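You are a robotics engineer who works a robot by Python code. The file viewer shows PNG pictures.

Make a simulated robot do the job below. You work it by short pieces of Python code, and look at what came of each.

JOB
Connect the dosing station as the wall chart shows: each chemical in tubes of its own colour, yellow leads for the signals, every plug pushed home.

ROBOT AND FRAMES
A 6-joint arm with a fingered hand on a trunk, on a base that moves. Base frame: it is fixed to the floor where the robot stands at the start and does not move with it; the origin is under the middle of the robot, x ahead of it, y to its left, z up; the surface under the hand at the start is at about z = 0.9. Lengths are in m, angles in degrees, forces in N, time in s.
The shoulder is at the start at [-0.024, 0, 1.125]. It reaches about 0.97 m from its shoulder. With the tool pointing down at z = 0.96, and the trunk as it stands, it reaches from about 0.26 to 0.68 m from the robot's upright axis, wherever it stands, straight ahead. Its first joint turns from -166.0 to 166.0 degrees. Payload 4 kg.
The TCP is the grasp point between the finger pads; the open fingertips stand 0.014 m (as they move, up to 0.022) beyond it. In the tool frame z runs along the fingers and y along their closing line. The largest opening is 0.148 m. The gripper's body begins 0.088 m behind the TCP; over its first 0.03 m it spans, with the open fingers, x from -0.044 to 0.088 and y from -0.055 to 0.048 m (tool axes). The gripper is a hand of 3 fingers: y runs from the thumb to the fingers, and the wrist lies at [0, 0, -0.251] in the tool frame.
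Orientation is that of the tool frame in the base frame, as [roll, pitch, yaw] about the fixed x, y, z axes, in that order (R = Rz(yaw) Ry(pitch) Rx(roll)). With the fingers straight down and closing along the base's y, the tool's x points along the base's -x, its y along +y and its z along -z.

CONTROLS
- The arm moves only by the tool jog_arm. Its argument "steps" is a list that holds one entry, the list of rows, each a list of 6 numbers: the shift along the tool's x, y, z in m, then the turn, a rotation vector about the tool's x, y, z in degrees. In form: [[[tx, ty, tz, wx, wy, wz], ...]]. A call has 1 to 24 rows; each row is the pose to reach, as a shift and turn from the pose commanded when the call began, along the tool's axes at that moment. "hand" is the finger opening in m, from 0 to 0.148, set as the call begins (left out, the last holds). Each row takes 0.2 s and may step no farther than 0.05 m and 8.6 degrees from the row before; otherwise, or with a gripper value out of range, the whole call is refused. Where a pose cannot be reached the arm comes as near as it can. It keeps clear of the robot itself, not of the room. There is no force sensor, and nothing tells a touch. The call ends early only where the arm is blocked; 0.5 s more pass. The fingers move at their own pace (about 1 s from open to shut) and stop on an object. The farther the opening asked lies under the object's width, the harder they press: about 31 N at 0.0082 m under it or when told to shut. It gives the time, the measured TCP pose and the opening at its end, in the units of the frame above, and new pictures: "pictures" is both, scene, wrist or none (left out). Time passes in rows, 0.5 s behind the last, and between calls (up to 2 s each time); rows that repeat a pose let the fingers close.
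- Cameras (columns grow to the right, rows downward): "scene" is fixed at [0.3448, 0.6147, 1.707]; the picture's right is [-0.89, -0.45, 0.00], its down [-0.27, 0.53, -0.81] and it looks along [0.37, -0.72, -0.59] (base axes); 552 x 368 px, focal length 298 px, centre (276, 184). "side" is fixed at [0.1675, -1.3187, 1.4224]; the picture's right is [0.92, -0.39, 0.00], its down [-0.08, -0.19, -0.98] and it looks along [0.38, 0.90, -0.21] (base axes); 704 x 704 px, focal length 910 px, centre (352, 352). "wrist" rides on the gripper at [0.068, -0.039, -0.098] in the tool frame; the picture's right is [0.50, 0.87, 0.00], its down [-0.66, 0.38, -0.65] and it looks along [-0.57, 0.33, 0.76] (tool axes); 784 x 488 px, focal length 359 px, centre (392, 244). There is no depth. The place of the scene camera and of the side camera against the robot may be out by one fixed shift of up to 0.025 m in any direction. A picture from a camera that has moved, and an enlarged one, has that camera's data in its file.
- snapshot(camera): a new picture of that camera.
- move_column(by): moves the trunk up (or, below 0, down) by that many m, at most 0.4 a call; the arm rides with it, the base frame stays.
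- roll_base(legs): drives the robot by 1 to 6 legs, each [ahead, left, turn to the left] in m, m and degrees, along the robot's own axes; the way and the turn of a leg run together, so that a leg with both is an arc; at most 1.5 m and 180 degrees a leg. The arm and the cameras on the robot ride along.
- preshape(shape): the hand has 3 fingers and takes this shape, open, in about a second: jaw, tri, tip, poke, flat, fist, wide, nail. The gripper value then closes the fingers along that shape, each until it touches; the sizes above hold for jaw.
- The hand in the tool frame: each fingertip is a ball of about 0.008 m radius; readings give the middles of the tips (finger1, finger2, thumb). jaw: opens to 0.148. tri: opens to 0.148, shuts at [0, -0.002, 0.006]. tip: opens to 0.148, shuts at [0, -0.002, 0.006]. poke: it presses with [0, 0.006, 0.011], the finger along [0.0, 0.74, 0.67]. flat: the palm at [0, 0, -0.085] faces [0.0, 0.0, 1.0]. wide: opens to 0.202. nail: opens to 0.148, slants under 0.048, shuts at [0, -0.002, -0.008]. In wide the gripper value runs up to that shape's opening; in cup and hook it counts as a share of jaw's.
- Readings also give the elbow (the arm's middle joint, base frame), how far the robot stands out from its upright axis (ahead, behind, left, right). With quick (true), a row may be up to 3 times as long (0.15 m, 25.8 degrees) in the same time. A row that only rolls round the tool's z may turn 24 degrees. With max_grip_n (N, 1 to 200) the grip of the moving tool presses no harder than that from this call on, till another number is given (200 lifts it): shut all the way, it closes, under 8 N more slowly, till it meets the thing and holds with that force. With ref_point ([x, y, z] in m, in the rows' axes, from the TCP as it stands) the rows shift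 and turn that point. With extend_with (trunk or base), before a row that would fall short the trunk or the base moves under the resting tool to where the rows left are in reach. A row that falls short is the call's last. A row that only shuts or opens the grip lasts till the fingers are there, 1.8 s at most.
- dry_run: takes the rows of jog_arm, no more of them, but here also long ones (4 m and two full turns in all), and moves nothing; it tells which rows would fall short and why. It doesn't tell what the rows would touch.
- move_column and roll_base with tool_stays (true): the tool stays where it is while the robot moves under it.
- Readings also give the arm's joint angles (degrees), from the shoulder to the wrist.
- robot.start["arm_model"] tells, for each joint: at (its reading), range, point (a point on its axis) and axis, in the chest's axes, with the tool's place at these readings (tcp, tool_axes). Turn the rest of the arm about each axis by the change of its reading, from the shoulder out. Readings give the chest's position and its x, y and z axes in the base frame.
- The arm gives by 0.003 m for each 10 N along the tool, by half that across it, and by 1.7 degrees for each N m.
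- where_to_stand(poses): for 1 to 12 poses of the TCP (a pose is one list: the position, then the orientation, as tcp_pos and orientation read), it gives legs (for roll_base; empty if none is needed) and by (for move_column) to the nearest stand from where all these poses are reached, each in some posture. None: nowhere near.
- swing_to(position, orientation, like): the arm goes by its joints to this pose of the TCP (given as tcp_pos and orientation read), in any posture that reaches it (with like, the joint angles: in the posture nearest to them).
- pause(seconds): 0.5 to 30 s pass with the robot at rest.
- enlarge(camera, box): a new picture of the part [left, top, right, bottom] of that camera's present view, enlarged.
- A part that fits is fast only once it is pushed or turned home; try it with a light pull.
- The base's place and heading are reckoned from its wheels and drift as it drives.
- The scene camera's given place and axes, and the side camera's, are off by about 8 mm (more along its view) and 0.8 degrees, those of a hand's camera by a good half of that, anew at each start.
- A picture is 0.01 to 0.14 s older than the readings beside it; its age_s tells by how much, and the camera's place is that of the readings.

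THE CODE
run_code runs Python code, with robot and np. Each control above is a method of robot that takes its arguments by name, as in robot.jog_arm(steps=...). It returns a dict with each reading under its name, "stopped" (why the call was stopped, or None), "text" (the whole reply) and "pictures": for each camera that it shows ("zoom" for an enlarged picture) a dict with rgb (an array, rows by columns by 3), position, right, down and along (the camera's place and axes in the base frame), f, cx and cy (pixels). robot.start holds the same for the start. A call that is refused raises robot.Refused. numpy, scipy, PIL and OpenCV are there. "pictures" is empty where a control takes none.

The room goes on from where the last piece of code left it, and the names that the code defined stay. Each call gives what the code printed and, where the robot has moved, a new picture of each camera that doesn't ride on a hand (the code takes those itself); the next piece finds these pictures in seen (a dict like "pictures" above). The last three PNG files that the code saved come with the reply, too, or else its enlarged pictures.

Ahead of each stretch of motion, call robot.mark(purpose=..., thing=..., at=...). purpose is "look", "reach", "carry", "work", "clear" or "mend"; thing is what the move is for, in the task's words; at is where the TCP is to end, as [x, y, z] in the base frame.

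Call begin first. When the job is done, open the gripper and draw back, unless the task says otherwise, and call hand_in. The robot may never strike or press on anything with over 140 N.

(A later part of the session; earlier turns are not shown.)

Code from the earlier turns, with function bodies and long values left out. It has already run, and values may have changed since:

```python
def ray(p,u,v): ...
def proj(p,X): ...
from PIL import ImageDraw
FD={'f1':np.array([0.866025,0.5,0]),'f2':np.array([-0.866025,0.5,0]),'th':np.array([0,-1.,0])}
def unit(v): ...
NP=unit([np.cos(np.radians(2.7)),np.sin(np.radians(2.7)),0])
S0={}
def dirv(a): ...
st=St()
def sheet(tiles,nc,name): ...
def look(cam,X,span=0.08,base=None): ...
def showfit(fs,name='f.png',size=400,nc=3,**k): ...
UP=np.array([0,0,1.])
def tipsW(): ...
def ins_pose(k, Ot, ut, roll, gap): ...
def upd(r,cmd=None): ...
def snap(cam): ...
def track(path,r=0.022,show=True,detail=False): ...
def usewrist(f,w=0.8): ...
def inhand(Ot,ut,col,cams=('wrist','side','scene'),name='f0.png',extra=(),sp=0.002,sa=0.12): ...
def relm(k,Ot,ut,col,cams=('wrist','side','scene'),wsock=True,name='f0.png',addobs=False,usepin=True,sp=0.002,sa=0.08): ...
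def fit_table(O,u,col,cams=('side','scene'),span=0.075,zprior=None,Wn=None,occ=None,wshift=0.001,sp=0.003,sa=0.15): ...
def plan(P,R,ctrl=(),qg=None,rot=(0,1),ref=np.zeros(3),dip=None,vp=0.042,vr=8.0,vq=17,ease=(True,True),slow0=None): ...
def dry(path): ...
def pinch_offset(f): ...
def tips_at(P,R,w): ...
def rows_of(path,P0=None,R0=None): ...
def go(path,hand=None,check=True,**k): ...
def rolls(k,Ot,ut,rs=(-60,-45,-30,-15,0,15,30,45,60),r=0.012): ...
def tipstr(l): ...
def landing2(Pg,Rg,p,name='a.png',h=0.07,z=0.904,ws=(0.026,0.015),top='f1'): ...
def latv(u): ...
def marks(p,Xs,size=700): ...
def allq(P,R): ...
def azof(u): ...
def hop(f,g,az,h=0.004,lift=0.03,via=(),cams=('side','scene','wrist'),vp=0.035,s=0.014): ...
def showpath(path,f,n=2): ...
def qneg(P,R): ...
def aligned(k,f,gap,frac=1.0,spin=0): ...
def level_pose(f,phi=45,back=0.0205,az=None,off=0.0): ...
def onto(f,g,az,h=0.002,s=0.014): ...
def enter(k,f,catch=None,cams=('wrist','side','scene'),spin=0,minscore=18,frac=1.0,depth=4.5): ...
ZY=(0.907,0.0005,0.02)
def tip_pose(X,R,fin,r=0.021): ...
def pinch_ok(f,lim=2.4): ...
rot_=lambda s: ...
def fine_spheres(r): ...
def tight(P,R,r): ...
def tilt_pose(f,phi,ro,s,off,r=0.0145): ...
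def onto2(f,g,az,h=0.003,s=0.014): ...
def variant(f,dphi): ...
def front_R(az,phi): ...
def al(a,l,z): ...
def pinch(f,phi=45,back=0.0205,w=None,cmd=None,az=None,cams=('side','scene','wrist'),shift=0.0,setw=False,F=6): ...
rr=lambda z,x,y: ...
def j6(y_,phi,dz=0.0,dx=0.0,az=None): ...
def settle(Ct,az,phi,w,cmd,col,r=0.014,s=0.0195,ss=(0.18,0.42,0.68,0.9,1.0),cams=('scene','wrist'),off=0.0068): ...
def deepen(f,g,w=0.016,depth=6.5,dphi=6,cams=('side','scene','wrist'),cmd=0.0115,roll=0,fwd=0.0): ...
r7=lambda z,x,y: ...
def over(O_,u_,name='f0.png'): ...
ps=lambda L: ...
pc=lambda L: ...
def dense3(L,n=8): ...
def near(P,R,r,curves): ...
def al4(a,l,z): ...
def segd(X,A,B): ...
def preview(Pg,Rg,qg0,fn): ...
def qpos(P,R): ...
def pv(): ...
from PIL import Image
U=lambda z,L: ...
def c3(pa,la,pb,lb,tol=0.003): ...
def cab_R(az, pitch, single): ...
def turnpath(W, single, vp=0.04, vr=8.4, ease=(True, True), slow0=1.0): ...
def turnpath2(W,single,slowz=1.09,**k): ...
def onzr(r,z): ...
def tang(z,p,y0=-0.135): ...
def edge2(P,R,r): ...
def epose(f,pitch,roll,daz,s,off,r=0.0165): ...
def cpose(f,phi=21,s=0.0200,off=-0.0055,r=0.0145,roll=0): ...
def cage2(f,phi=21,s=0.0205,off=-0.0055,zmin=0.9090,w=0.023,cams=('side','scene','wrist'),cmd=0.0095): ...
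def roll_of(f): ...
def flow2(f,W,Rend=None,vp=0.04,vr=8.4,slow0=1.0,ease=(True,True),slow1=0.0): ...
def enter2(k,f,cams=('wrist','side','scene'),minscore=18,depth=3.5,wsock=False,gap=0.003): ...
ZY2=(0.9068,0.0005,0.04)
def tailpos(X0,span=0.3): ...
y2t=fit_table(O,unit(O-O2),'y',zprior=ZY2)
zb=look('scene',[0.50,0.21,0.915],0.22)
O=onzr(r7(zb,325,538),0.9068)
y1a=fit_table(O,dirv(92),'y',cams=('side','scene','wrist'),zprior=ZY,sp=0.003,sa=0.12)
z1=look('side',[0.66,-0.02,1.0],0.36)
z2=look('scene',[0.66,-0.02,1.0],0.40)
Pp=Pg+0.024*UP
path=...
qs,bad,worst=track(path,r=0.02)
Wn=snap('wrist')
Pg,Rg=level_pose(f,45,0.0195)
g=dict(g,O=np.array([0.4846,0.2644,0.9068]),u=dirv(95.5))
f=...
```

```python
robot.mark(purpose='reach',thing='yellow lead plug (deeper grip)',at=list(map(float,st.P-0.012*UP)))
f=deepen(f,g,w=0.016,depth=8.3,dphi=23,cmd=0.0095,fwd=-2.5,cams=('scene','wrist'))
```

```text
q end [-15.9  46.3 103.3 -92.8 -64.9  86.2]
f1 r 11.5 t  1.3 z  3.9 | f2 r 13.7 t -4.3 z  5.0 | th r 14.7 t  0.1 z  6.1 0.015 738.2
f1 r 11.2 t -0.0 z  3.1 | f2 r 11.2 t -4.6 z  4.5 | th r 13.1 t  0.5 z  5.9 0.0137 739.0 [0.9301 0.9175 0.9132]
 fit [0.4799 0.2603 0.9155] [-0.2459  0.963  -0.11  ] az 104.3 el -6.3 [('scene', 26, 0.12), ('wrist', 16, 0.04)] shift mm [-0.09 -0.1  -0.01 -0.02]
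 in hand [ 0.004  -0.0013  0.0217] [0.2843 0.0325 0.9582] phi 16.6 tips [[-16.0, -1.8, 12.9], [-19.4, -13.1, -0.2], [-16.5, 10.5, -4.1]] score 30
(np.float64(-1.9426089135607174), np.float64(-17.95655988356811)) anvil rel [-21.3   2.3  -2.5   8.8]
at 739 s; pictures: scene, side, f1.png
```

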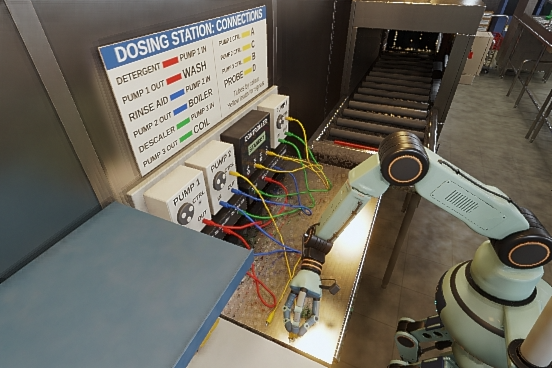

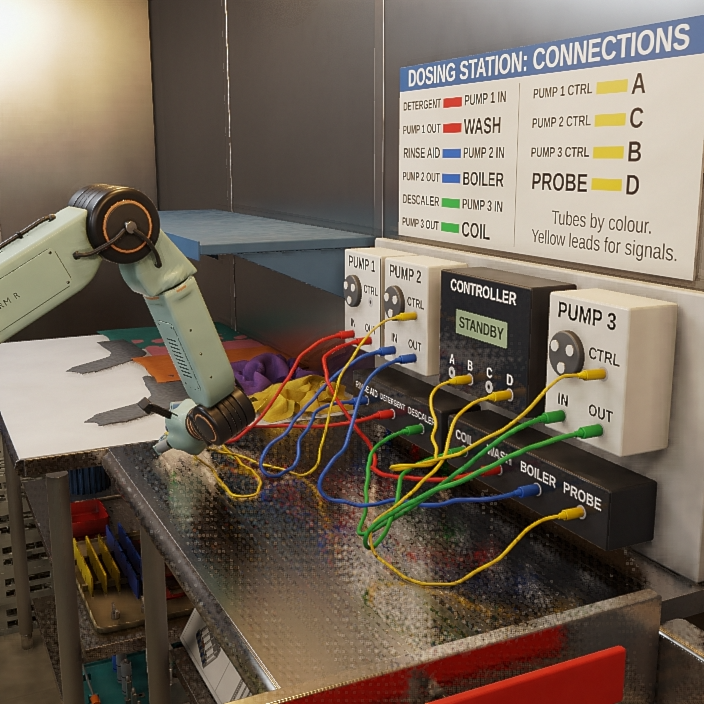

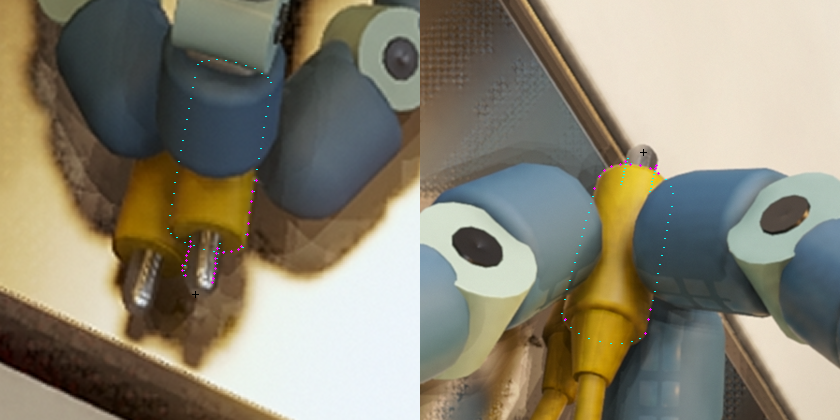

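```python
robot.mark(purpose='carry',thing='yellow lead plug to controller C',at=list(map(float,S0['C']-0.022*NP)))
go([(st.P+np.array([0,-0.001*a,0.006*a]),st.R) for a in (0.7,1.8,3)]);print(tipstr(st.r))
f=inhand(f['Ot'],f['ut'],'y',cams=('scene','wrist'),name='f1.png');print(pinch_offset(f))
Image.fromarray(look('scene',f['O']-0.012*f['u'],0.07)['rgb']).resize((1104,736)).save('a.png')
```

```text
t 739.9 tcp [0.4866 0.2373 0.939 ] err mm [0.6 0.5 0.1] deg 0.33 w 0.0138 q [-15.8  43.8 104.1 -93.8 -65.   88.3]
f1 r  9.6 t  0.8 z  3.4 | f2 r 13.2 t -2.1 z  6.3 | th r 13.1 t  0.5 z  5.9
 fit [0.4809 0.2567 0.9329] [-0.2053  0.9718 -0.1159] az 101.9 el -6.7 [('scene', 23, 0.12), ('wrist', 17, 0.04)] shift mm [-0.05 -0.04 -0.01 -0.01]
 in hand [ 0.0031 -0.0016  0.0208] [0.2648 0.0686 0.9619] phi 15.9 tips [[-15.0, -3.0, 12.0], [-16.8, -14.1, -3.0], [-15.8, 9.9, -3.4]] score 29
(np.float64(-2.58534612554415), np.float64(-16.32753917139926))
at 740 s; pictures: scene, side, f1.png, a.png
```

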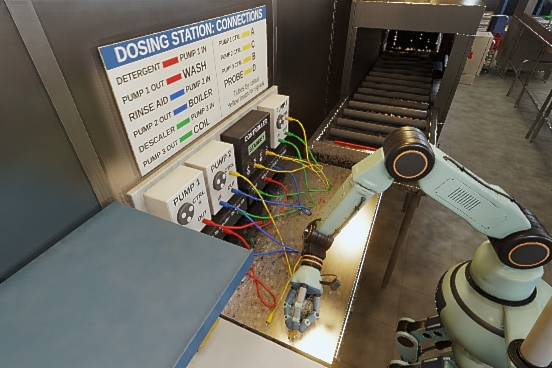

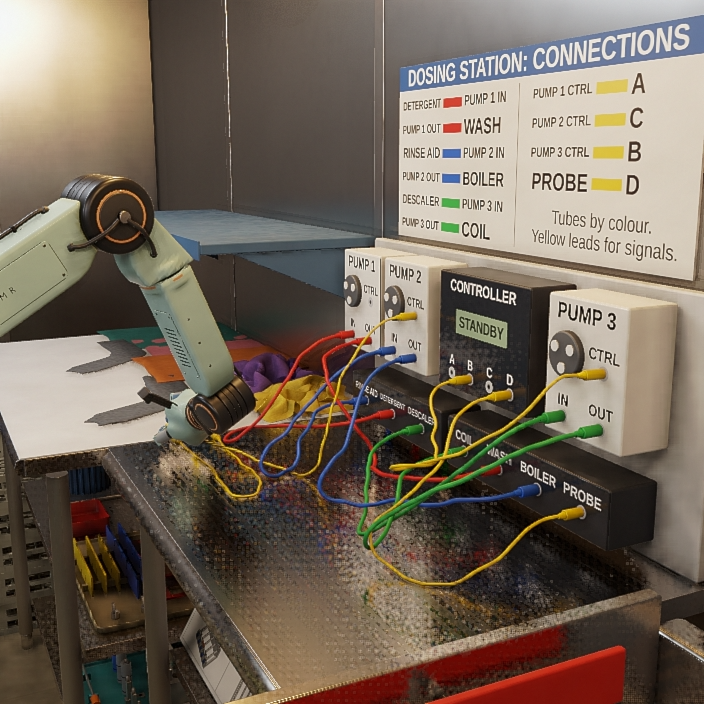

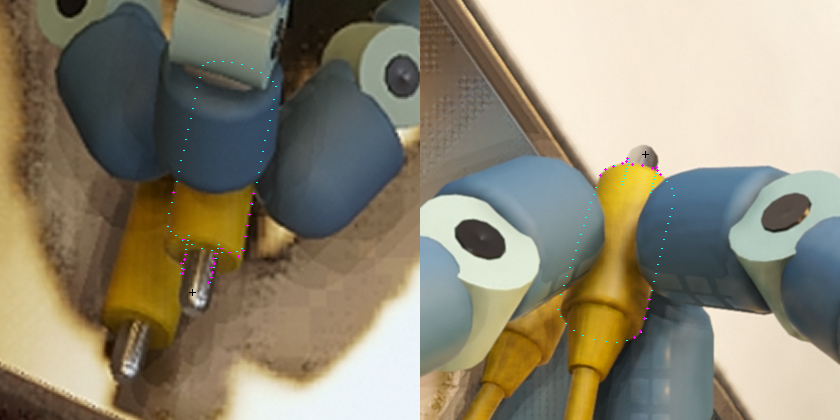

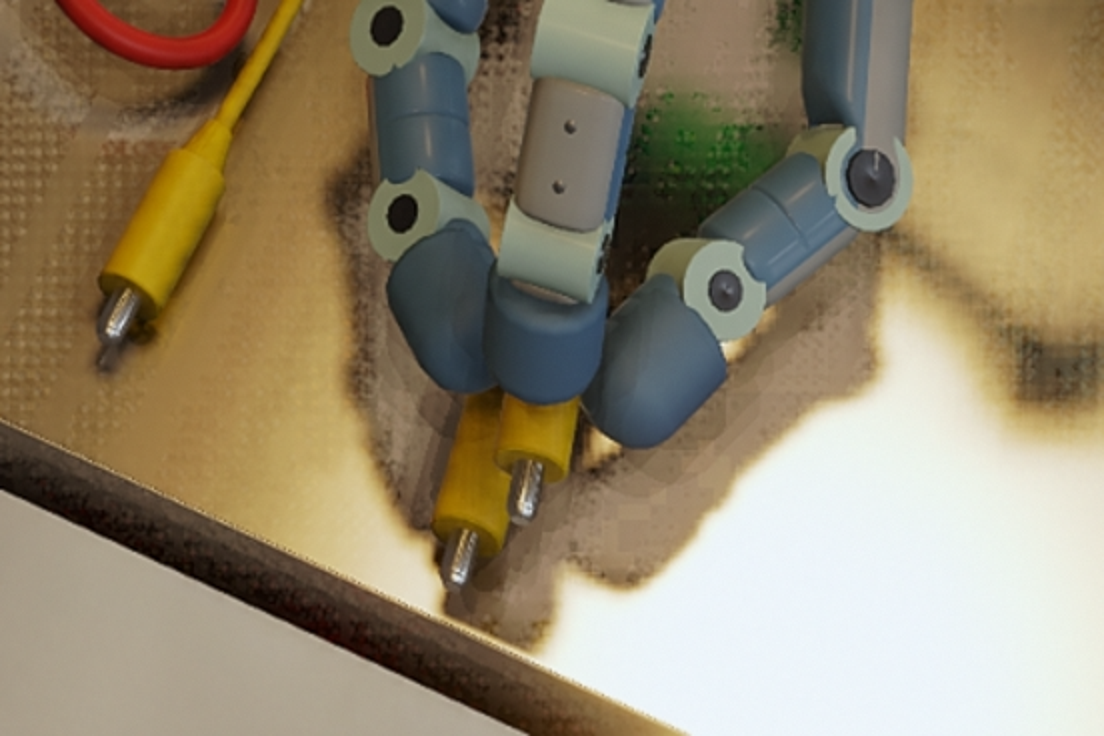

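```python
r=robot.pause(seconds=0.5);print(tipstr(r))
zq=look('scene',f['O']-0.012*f['u'],0.07)
Of=onzr(ray(zq,468/2,533/2),0.9068);Ot_=onzr(ray(zq,456/2,580/2),0.9068);print(Of,Ot_,azof(Ot_-Of))
g2=fit_table(Of,dirv(96),'y',cams=('scene','wrist'),zprior=(0.9068,0.0002,0.01),sp=0.001,sa=0.04);showfit([g2],'b.png',420,2)
T=tipsW();print(np.round(T,4));lg=latv(g2['u']);print('tips rel anvil',np.round([[(t-g2['O'])@g2['u'],(t-g2['O'])@lg,t[2]-0.9068] for t in T],4))
Image.fromarray(zq['rgb']).resize((1104,736)).save('a.png')
```

```text
f1 r  9.6 t  0.8 z  3.4 | f2 r 13.2 t -2.1 z  6.3 | th r 13.1 t  0.5 z  5.9
[0.4891 0.2634 0.9068] [0.4875 0.2716 0.9068] 100.80298744619773
 fit [0.4898 0.2639 0.9068] [-0.1441  0.9896 -0.0042] az 98.3 el -0.2 [('scene', 44, 0.23), ('wrist', 6, 0.02)] shift mm [-0.26 -0.21 -1.04 -1.1 ]
  score 26
[[0.4866 0.2441 0.9466]
 [0.4982 0.2429 0.9319]
 [0.4745 0.2389 0.9313]]
tips rel anvil [[-0.0193  0.006   0.0398]
 [-0.0221 -0.0054  0.0251]
 [-0.0227  0.0187  0.0245]]
at 740 s; pictures: scene, side, b.png, a.png
```

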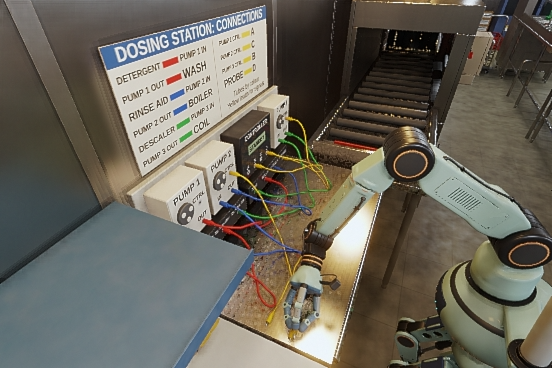

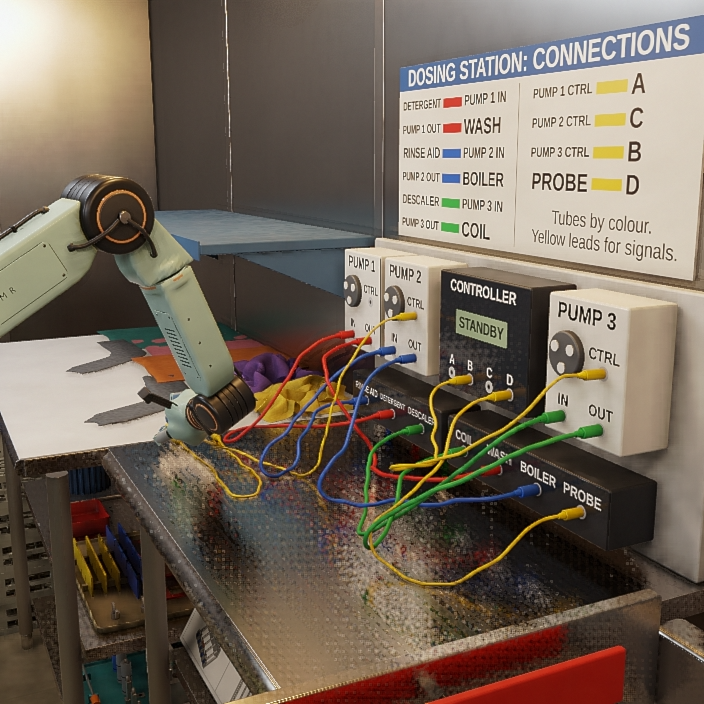

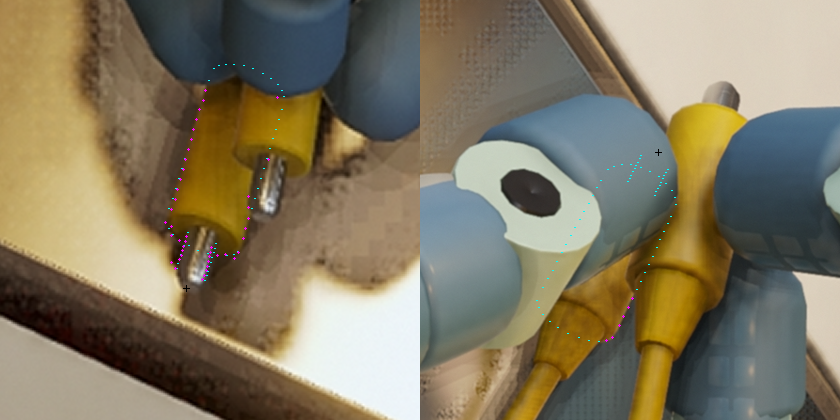

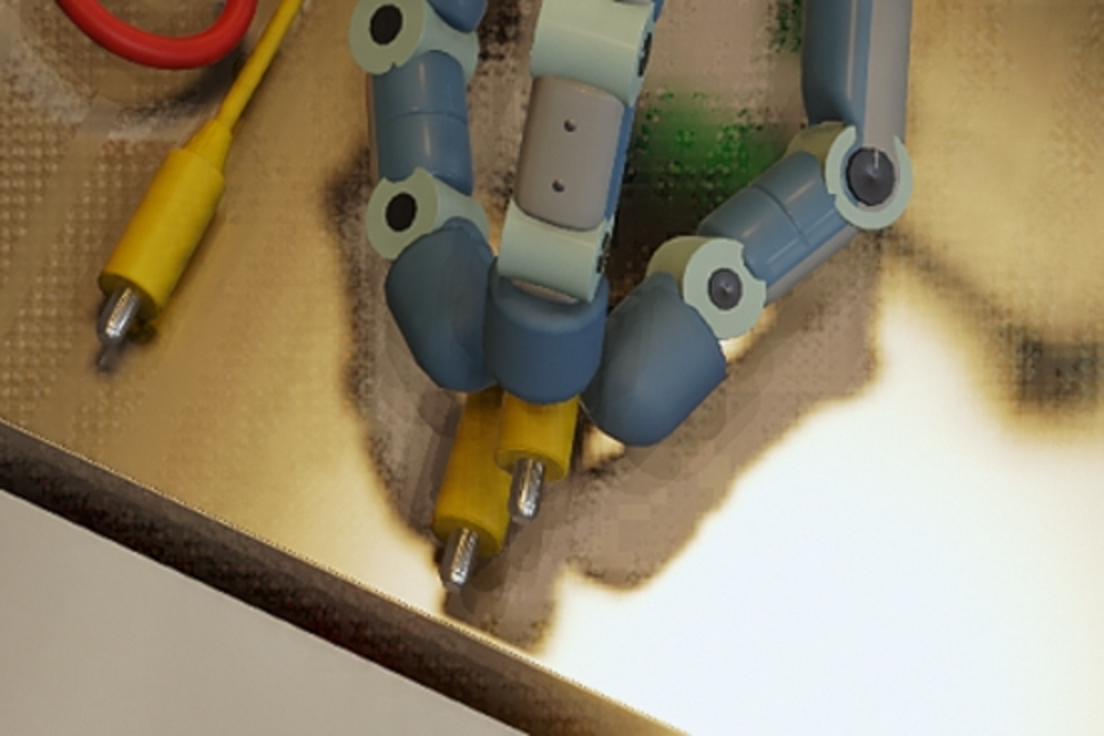

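```python
Oh=onzr(ray(zq,533.5/2,464/2),0.9326);Ph=onzr(ray(zq,521/2,516/2),0.9317);print(Oh,Ph,azof(Ph-Oh))
ga=dict(g2,O=np.array([0.4893,0.2637,0.9068]),u=dirv(97));lg=latv(ga['u'])
for az in (100,103):
    C=Oh-0.019*dirv(az);print(az,'pinch point rel anvil',np.round([(C-ga['O'])@ga['u'],(C-ga['O'])@lg],4),'tips centre',np.round([(T[1:].mean(0)-ga['O'])@ga['u'],(T[1:].mean(0)-ga['O'])@lg],4),'s',round((Oh-T[1:].mean(0))@dirv(az),4))
print('hand az',azof(st.R[:,2]),'pitch',np.degrees(np.arcsin(-st.R[2,2])))
```

```text
[0.4793 0.2594 0.9326] [0.4777 0.2679 0.9317] 100.62928177105663
100 pinch point rel anvil [-0.022   0.0094] tips centre [-0.0223  0.0057] s 0.0195
103 pinch point rel anvil [-0.0219  0.0084] tips centre [-0.0223  0.0057] s 0.0196
hand az 98.06977744413732 pitch 22.089235529592706
at 740 s; pictures: none, as the robot has not moved
```

```python
im=Image.fromarray(zq['rgb']).resize((1104,736));d=ImageDraw.Draw(im)
for t in T:
    u_,v_=proj(zq,t)*2;rr_=0.008*zq['f']*2/((t-zq['position'])@zq['along']);d.ellipse([u_-rr_,v_-rr_,u_+rr_,v_+rr_],outline='magenta')
im.crop((300,150,850,650)).resize((1100,1000)).save('a.png')
print(st.P,st.r['tcp_pos'],st.r['orientation'],st.r['fingertips'])
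```

```text
[0.4866 0.2373 0.939 ] [0.4866, 0.2373, 0.9395] [130.2, -54.4, 153.5] [[0.0079, 0.0055, 0.0034], [-0.0104, 0.0084, 0.0063], [0.0005, -0.0131, 0.0059]]
at 740 s; pictures: a.png
```

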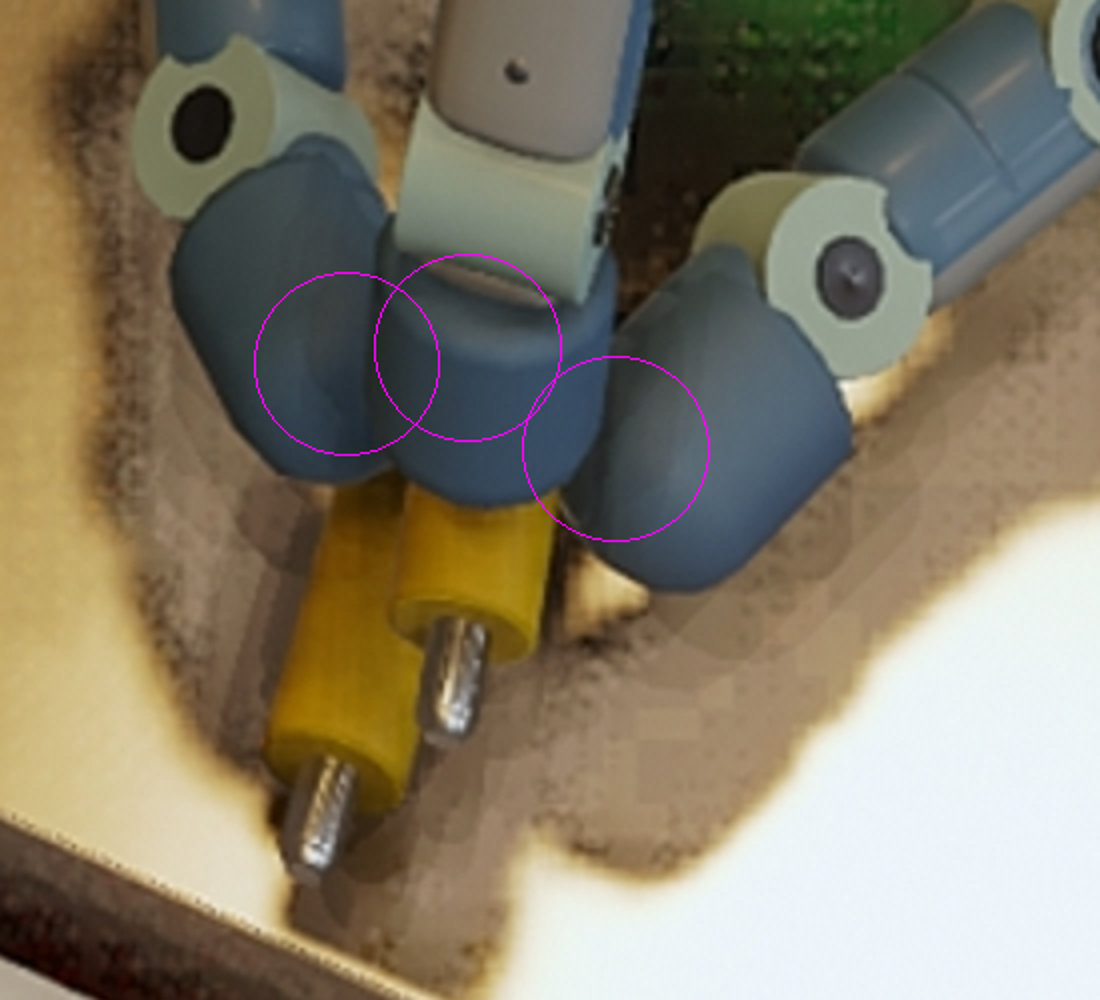

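```python
D=-0.0083*lg+0.003*ga['u']-0.0112*UP
robot.mark(purpose='reach',thing='yellow lead plug (deeper grip)',at=list(map(float,st.P+D-0.007*UP)))
go([(st.P+np.array([D[0]*a,D[1]*a,D[2]*b]),st.R) for a,b in ((0.6,0.3),(1,0.75),(1,1))]);print(tipstr(st.r),np.round(tipsW(),4))
zq=look('scene',[0.49,0.25,0.92],0.05);Image.fromarray(zq['rgb']).resize((1104,736)).save('a.png')
Image.fromarray(look('wrist',[0.49,0.245,0.915],0.06)['rgb']).save('b.png')
```

```text
t 741.4 tcp [0.4939 0.2413 0.9262] err mm [-0.5  0.1 -1.5] deg 0.17 w 0.0137 q [-15.9  46.1 101.8 -93.8 -65.   88.4]
f1 r  9.6 t -1.2 z  4.5 | f2 r 12.7 t -4.3 z  5.1 | th r 13.1 t  0.5 z  5.9 [[0.4919 0.2489 0.9335]
 [0.5064 0.2468 0.9216]
 [0.4819 0.2429 0.9186]]
at 741 s; pictures: scene, side, a.png, b.png
```

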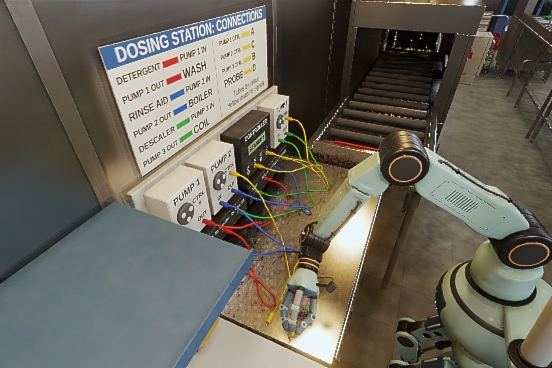

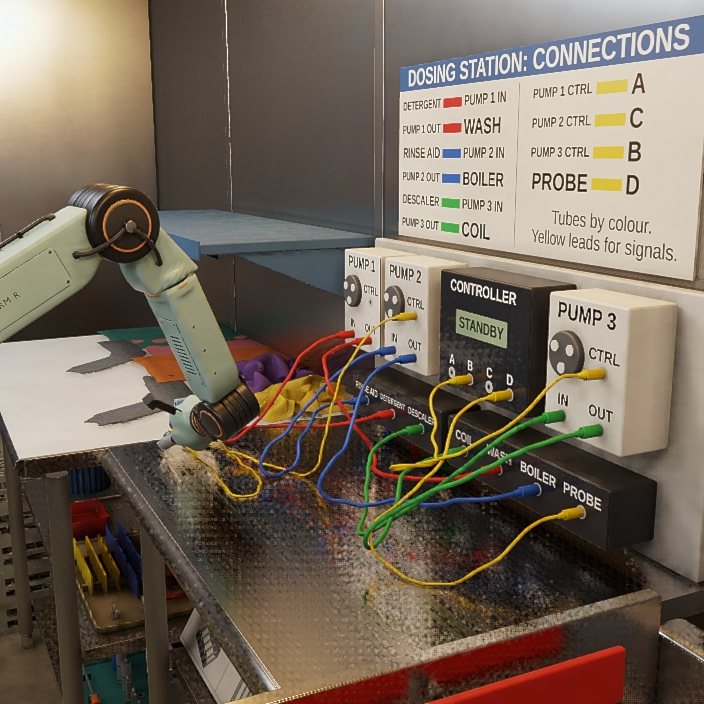

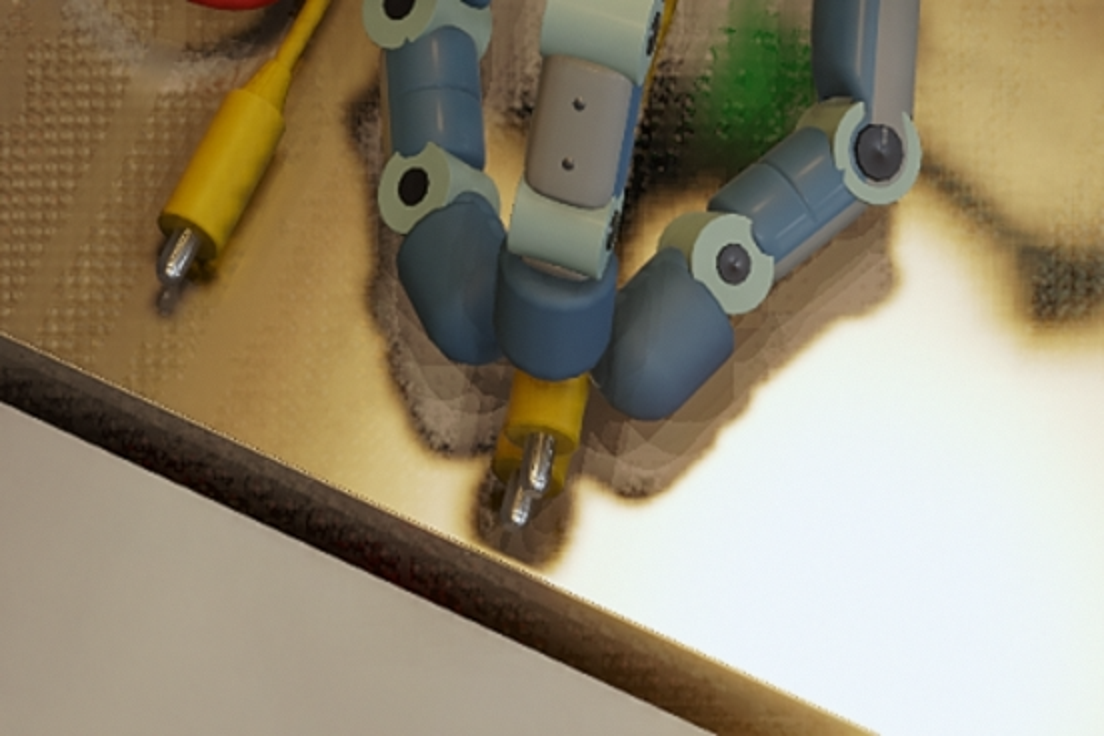

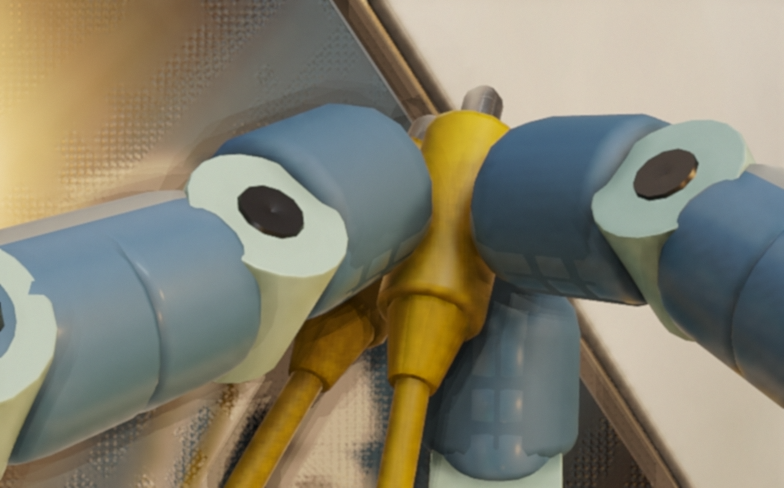

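```python
Oh=onzr(ray(zq,542/2,434/2),0.9200);Ph=onzr(ray(zq,534/2,484/2),0.9195);Pa=onzr(ray(zq,516/2,519/2),0.9068)
print(Oh,Ph,azof(Ph-Oh),'anvil pin',Pa,'before',Ot_)
Wn=snap('wrist');zw=look('wrist',[0.49,0.245,0.915],0.06,Wn)
ra=[onzr(ray(zw,310,378),0.9062),onzr(ray(zw,245,487),0.9050)];rh=[onzr(ray(zw,412,386),0.9225),onzr(ray(zw,432,300),0.9215)]
print('anvil relief end, cable',ra,'held relief end, rear',rh)
print(np.round([(Oh-ga['O'])@ga['u'],(Oh-ga['O'])@lg],4),np.round([(rh[0]-ra[0])@ga['u'],(rh[0]-ra[0])@lg],4))
```

```text
[0.4873 0.2622 0.92  ] [0.485  0.2702 0.9195] 105.75429799101009 anvil pin [0.4876 0.2714 0.9068] before [0.4875 0.2716 0.9068]
anvil relief end, cable [array([0.4967, 0.2292, 0.9062]), array([0.4986, 0.2138, 0.905 ])] held relief end, rear [array([0.4981, 0.2279, 0.9225]), array([0.4948, 0.2389, 0.9215])]
[-0.0013  0.0022] [-0.0015 -0.0013]
at 741 s; pictures: 2860_zoom.png
```

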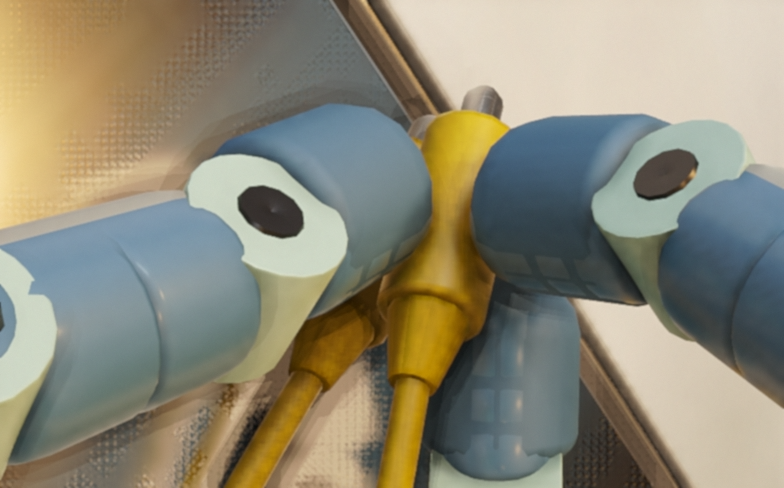

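```python
P0=st.P.copy();R0=st.R.copy()
path=[(P0+np.array([0,0,-a])+0.0003*lg*b-0.0005*b*ga['u'],R0) for a,b in ((0.001,0.3),(0.0035,0.7),(0.0058,1),(0.0062,1))]
r=robot.jog_arm(steps=[rows_of(path)],hand=0.018,max_grip_n=2);print(tipstr(r),r['width'],r['time'])
r=robot.jog_arm(steps=[[list(map(float,np.r_[R0.T@(-d*UP),0,0,0])) for d in (0.0003,0.0005)]],hand=0.0095,max_grip_n=6);upd(r)
print(tipstr(st.r),st.r['width'],st.r['time'],np.round(tipsW()[:,2],4))
f=inhand(np.array([0.0055,0.001,0.022]),unit([0.33,0.12,0.93]),'y',cams=('scene','wrist'),name='f1.png');print(pinch_offset(f))
zq=look('scene',[0.49,0.25,0.92],0.05);Image.fromarray(zq['rgb']).resize((1104,736)).save('a.png')
```

```text
f1 r 14.7 t -0.1 z  4.2 | f2 r 15.1 t -3.3 z  6.1 | th r 15.2 t -0.8 z  4.1 0.0165 742.7
f1 r 13.6 t -0.4 z  4.5 | f2 r 11.8 t -1.0 z  3.7 | th r 12.7 t  0.4 z  4.8 0.0164 743.5 [0.9314 0.9141 0.9133]
 fit [0.4861 0.2631 0.9186] [-0.2828  0.9586 -0.0317] az 106.4 el -1.8 [('scene', 27, 0.13), ('wrist', 22, 0.14)] shift mm [-0.66 -0.61 -0.08 -0.11]
 in hand [ 0.0087 -0.0001  0.0234] [0.3688 0.0367 0.9288] phi 21.8 tips [[-16.1, -1.9, 12.2], [-24.8, -11.3, -5.3], [-20.8, 10.2, -6.0]] score 28
(np.float64(-5.509829928708876), np.float64(-22.788158579035255))
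at 744 s; pictures: scene, side, f1.png, a.png
```

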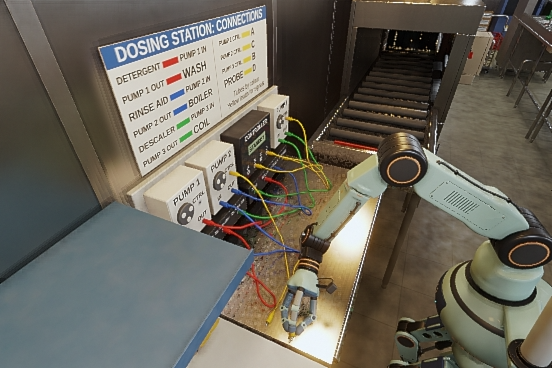

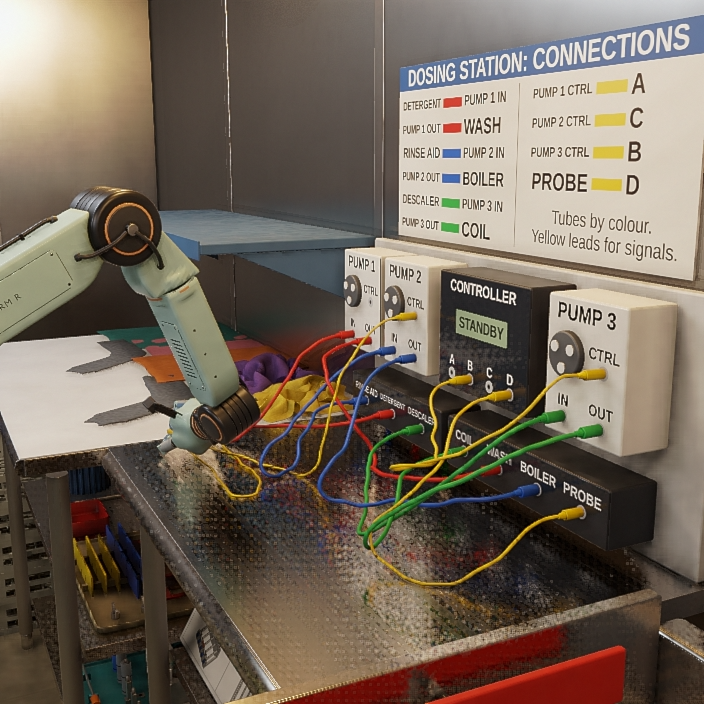

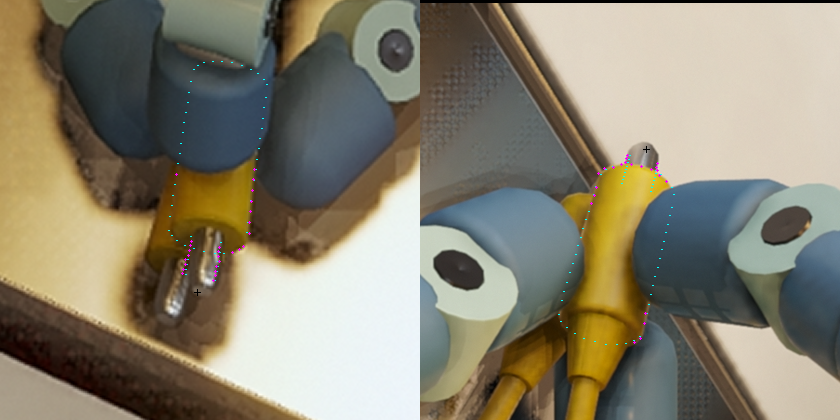

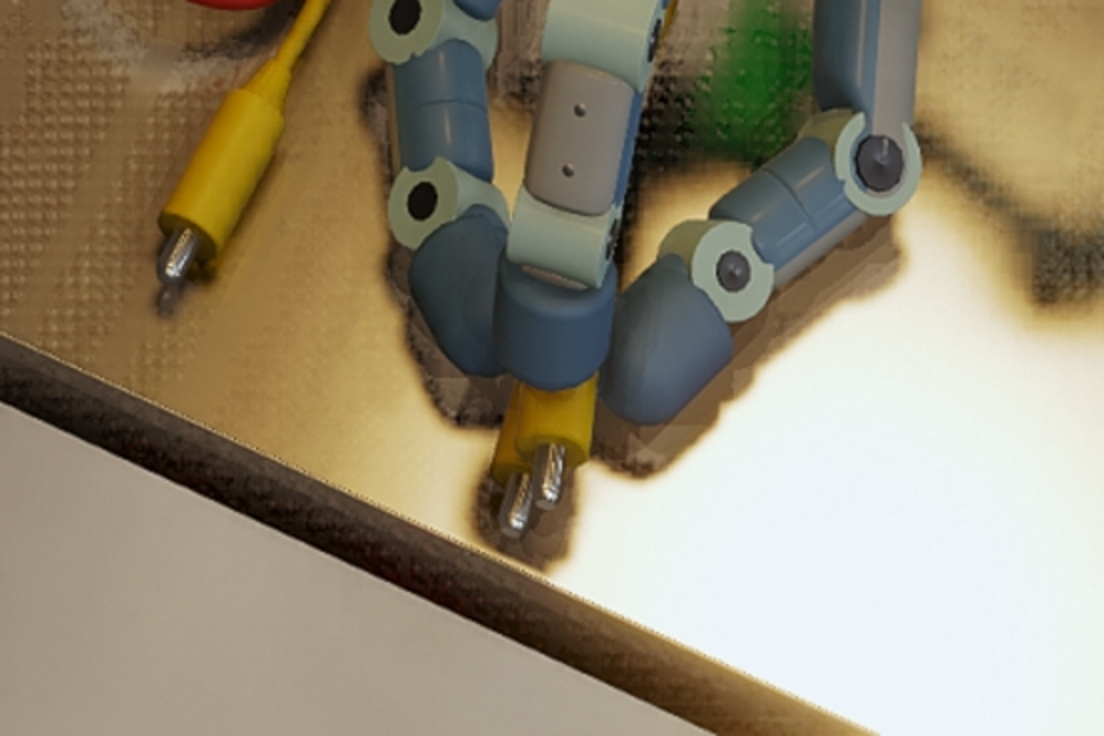

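```python
k='C';st.target=k;rolls(k,f['Ot'],f['ut'],rs=(-45,-30,-15,0,15,30),r=0.014);r0=roll_of(f);print(r0)
for ro in (-15,0,15):
    P,R=ins_pose(k,f['Ot'],f['ut'],ro,0);print(ro,allq(P,R),np.round(R@FD['f1'],2))
ro=5;P,R=ins_pose(k,f['Ot'],f['ut'],ro,0.0235)
W=[(0.49,0.225,0.965,104,-3,r0),(0.475,0.11,1.01,90,-4,r0),(0.485,-0.05,1.08,66,-4,r0),(0.565,-0.18,1.18,38,-2,r0),(0.70,-0.228,1.16,13,0,-ro-5),tuple(P)+(2.9,0,-ro)]
path=flow2(f,W,Rend=R,slow0=1.0,vp=0.042,vr=8.4);qs,bad,worst=track(path,r=0.014);showpath(path,f);print(np.round(np.max(qs,0)))
print([np.round(P_-0.251*R_[:,2],2).tolist() for P_,R_ in path[::3]]);print(dry(path[:24]))
```

```text
now [-15.7  46.9 101.6 -93.6 -65.1  87.7]
-45 [ 18  40  86 121  43  -7] {'panel': (0.0051, 'f1tip'), 'plugD': (0.0057, 'f1dip'), 'tubeD': (0.0148, 'f1pip')}
-30 [ 16  37  88 -56 -36 158] {'panel': (0.0051, 'f1tip'), 'plugD': (0.0136, 'f1dip'), 'tubeD': (0.0187, 'f2prox'), 'plugB': (0.0143, 'thdip')}
-15 [ 14  35  89 -49 -30 139] {'panel': (0.0051, 'f1tip'), 'tubeD': (0.0136, 'f2pip'), 'plugB': (0.0082, 'thdip'), 'tubeB': (0.0141, 'thdip')}
0 [ 12  34  91 -35 -25 113] {'panel': (0.0051, 'f1tip'), 'tubeD': (0.0068, 'f2pip'), 'plugB': (0.0047, 'thdip'), 'tubeB': (0.0037, 'thpip')}
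15 [  9  34  92 -16 -23  82] {'panel': (0.0051, 'f1tip'), 'plugD': (0.0148, 'f2dip'), 'tubeD': (0.0007, 'f2pip'), 'plugB': (0.0054, 'thdip'), 'tubeB': (-0.0067, 'thpip')}
30 [  7  34  94   3 -26  51] {'panel': (0.0051, 'f1tip'), 'plugD': (0.0109, 'f2dip'), 'tubeD': (0.0009, 'f2pip'), 'plugB': (0.0099, 'thdip'), 'tubeB': (-0.0057, 'thpip')}
-21.254633994253563
-15 [[14, 35, 89, 131, 30, -41], [14, 35, 89, -49, -30, 139]] [ 0.37 -0.6   0.71]
0 [[12, 34, 91, 145, 25, -67], [12, 34, 91, -35, -25, 113]] [ 0.36 -0.39  0.85]
15 [[9, 34, 92, -16, -23, 82]] [ 0.35 -0.16  0.92]
 rows 22 q end [ 12.  31.  97. -28. -26. 101.] min|J6| 26 bad [] clear {'table': (0.0101, 'f2pip', 0), 'tubeD': (0.008, 'f2pip', 21), 'plugD': (0.0259, 'f2tip', 21), 'plugB': (0.016, 'thdip', 21), 'tubeB': (0.0095, 'thdip', 21), 'panel': (0.0286, 'f1tip', 21)}
0 [0.4932 0.2379 0.9301] [-16.  45. 103. -94. -65.  88.] az 106 el -2 f1 up 0.93
2 [0.4869 0.2077 0.9796] [-13.  36. 111. -93. -63.  90.] az 102 el -3 f1 up 0.92
4 [0.4767 0.129  1.0053] [ -4.  27. 123. -90. -63.  85.] az 92 el -4 f1 up 0.91
6 [0.473  0.0488 1.0289] [  7.  20. 131. -90. -65.  84.] az 82 el -4 f1 up 0.91
8 [ 0.48   -0.0264  1.0647] [ 17.  12. 136. -90. -65.  88.] az 70 el -4 f1 up 0.91
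10 [ 0.4984 -0.0925  1.1125] [ 25.   5. 135. -90. -65.  97.] az 58 el -4 f1 up 0.91
12 [ 0.533  -0.151   1.1609] [ 30.   1. 131. -87. -61. 107.] az 46 el -3 f1 up 0.92
14 [ 0.5959 -0.1978  1.1855] [ 27.   3. 124. -77. -49. 114.] az 31 el -1 f1 up 0.93
16 [ 0.6715 -0.2229  1.1724] [ 21.  10. 116. -61. -36. 116.] az 17 el -0 f1 up 0.91
18 [ 0.7437 -0.2315  1.1317] [ 15.  21. 106. -43. -29. 109.] az 8 el 0 f1 up 0.89
20 [ 0.7905 -0.2301  1.0899] [ 12.  29.  99. -29. -27. 102.] az 3 el 0 f1 up 0.88
21 [ 0.7995 -0.2295  1.0812] [ 12.  31.  97. -28. -26. 101.] az 3 el 0 f1 up 0.88
[ 30.  45.   0. 136. -28. -26. 116.]
[[0.52, 0.01, 1.03], [0.48, -0.06, 1.1], [0.41, -0.17, 1.13], [0.36, -0.25, 1.19], [0.35, -0.29, 1.26], [0.41, -0.28, 1.28], [0.51, -0.25, 1.22], [0.57, -0.23, 1.17]]
True
at 744 s; pictures: scene, side
```

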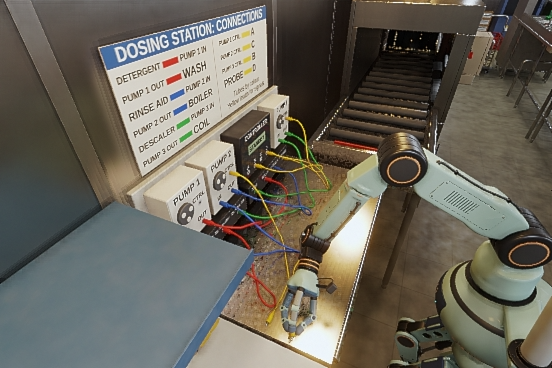

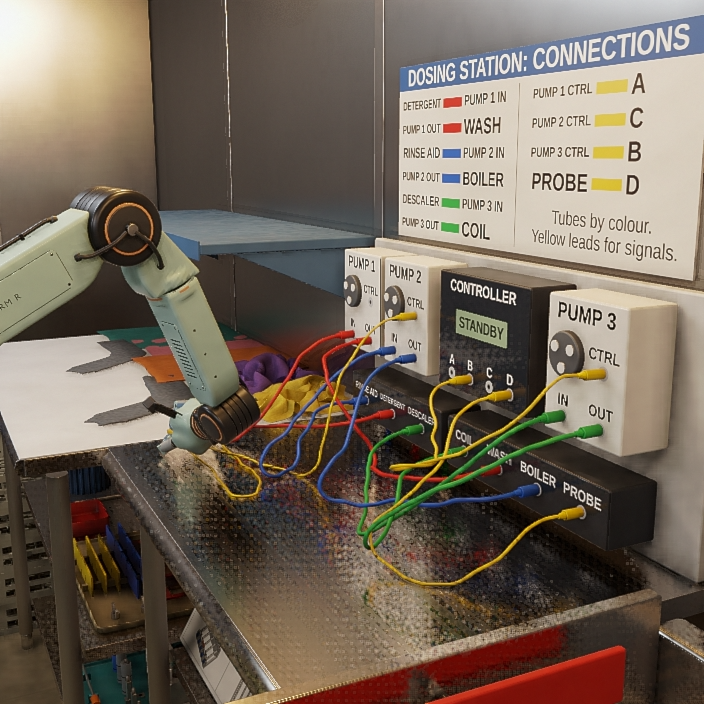

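```python
ro=-14;P,R=ins_pose(k,f['Ot'],f['ut'],ro,0.0235)
W=[(0.49,0.225,0.965,104,-3,r0),(0.475,0.11,1.01,90,-4,r0),(0.49,-0.05,1.08,66,-4,r0+3),(0.57,-0.18,1.18,38,-2,-8),(0.70,-0.228,1.16,13,0,8),tuple(P)+(2.9,0,-ro)]
path=flow2(f,W,Rend=R,slow0=1.0,vp=0.042,vr=8.4);qs,bad,worst=track(path,r=0.014);assert not bad and len(path)<=24
robot.mark(purpose='carry',thing='yellow lead plug to controller C',at=list(map(float,ins_pose(k,f['Ot'],f['ut'],ro,0)[0])))
go(path);print(tipstr(st.r))
f=relm(k,f['Ot'],f['ut'],'y',sp=0.003,sa=0.2);print(pinch_offset(f))
```

```text
rows 23 q end [ 15.  33.  95. -46. -31. 134.] min|J6| 31 bad [] clear {'table': (0.0096, 'f2pip', 0), 'plugD': (0.0249, 'f1tip', 22), 'tubeD': (0.0148, 'f2pip', 22), 'plugB': (0.0183, 'thdip', 22), 'tubeB': (0.0146, 'thdip', 22), 'panel': (0.0286, 'f1tip', 22)}
 t 748.6 tcp [ 0.7989 -0.2278  1.0815] err mm [-0.7  1.8  0.7] deg 0.41 w 0.0148 q [ 14.6  32.5  95.3 -45.5 -31.8 133.3]
f1 r 13.0 t -0.0 z  5.0 | f2 r 12.8 t -0.1 z  5.1 | th r 13.9 t  0.4 z  5.5
 sock C off mm [-0.66  0.87]
 fit [ 0.8244 -0.225   1.0791] [ 0.9948  0.0781 -0.0646] az 4.5 el -3.7 [('wrist', 23, 0.06), ('side', 27, 0.11), ('scene', 31, 0.09)] shift mm [ 0.04  0.04 -0.02 -0.06 -0.13  0.16]
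 front face rel mm [-23.3    2.28  -1.27] pin tip [-13.83   2.55  -1.89] yaw 1.6 pitch -3.7 phi 17.5 tips [[-17.5, -8.4, 8.9], [-24.1, -5.4, -12.2], [-20.7, 13.3, 1.5]] score 76
(np.float64(-6.571451127391761), np.float64(-22.412881748715286))
at 749 s; pictures: scene, side, f0.png
```

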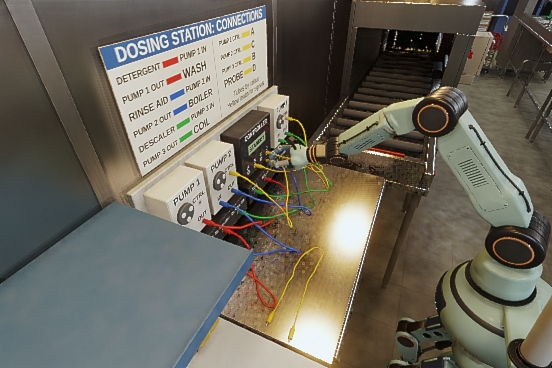

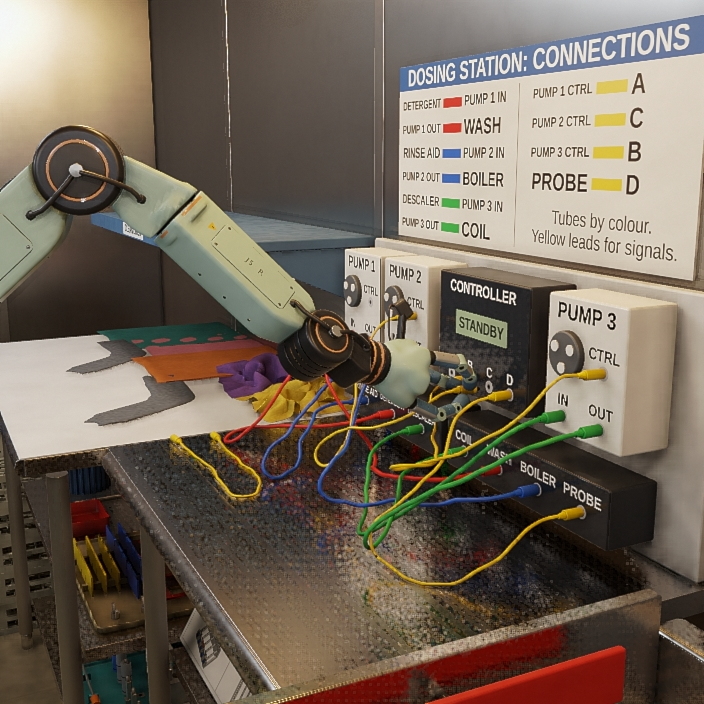

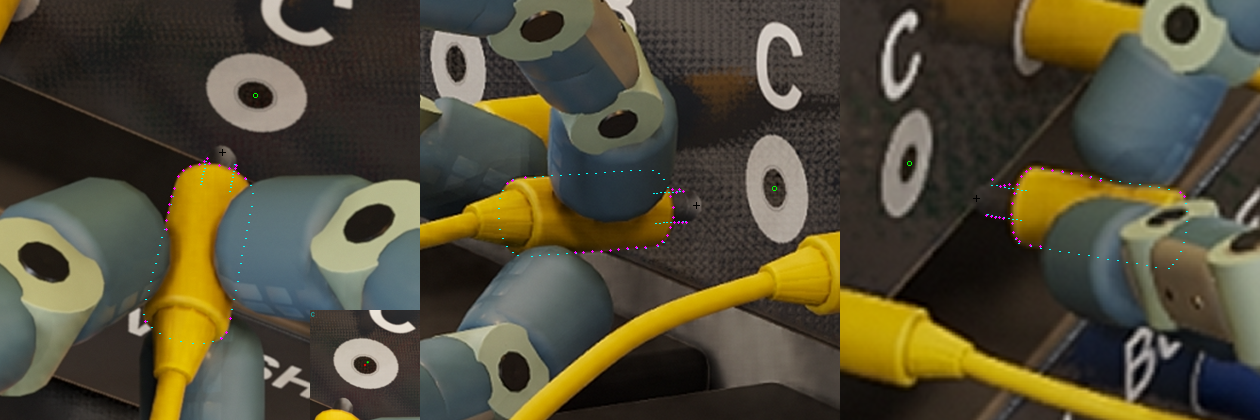

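```python
robot.mark(purpose='work',thing='yellow lead plug into controller C',at=list(map(float,aligned(k,f,0.0)[0])))
f=enter(k,f,depth=3.5);print(f['in'])
```

```text
t 749.5 tcp [ 0.8096 -0.2296  1.0816] err mm [ 0.2 -0.7  0.5] deg 0.26 w 0.0149 q [ 13.9  34.2  94.8 -37.3 -34.4 126.5]
 sock C off mm [-0.05  0.  ]
 fit [ 0.8349 -0.2274  1.0794] [ 0.9988  0.0489 -0.0021] az 2.8 el -0.1 [('wrist', 24, 0.04), ('side', 27, 0.05), ('scene', 35, 0.09)] shift mm [ 0.01 -0.03 -0.01  0.01  0.09  0.02]
 front face rel mm [-12.91  -0.58  -0.95] pin tip [-3.41 -0.59 -0.97] yaw -0.1 pitch -0.1 phi 17.6 tips [[-17.1, -8.6, 10.3], [-23.7, -5.6, -10.8], [-20.3, 13.0, 2.9]] score 80
f1 r 13.0 t -0.0 z  5.0 | f2 r 12.8 t -0.1 z  5.1 | th r 13.9 t  0.4 z  5.5 (np.float64(-5.419212690836736), np.float64(-22.01786497403904))
 t 750.8 tcp [ 0.8155 -0.2274  1.0824] err mm [-1.   1.3 -0.2] deg 0.16 w 0.0149 q [ 13.6  34.8  93.4 -37.6 -33.6 127.1]
 fit [ 0.8399 -0.2262  1.0805] [ 0.9994  0.0096 -0.0343] az 0.5 el -2.0 [('wrist', 22, 0.03), ('side', 29, 0.06), ('scene', 30, 0.06)] shift mm [ 0.86 -0.47 -0.04  0.03 -0.08  0.02]
 front face rel mm [-7.93  0.3   0.15] pin tip [ 1.56 -0.08 -0.17] yaw -2.3 pitch -2.0 phi 16.5 tips [[-17.2, -6.7, 8.9], [-22.2, -5.5, -11.8], [-20.0, 13.3, 1.9]] score 68
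f1 r 11.4 t -0.8 z  4.3 | f2 r 12.8 t -0.1 z  5.1 | th r 13.9 t  0.4 z  5.5 (np.float64(-6.307508738286169), np.float64(-21.086156523859433))
True
at 751 s; pictures: scene, side, f0.png, f1.png
```

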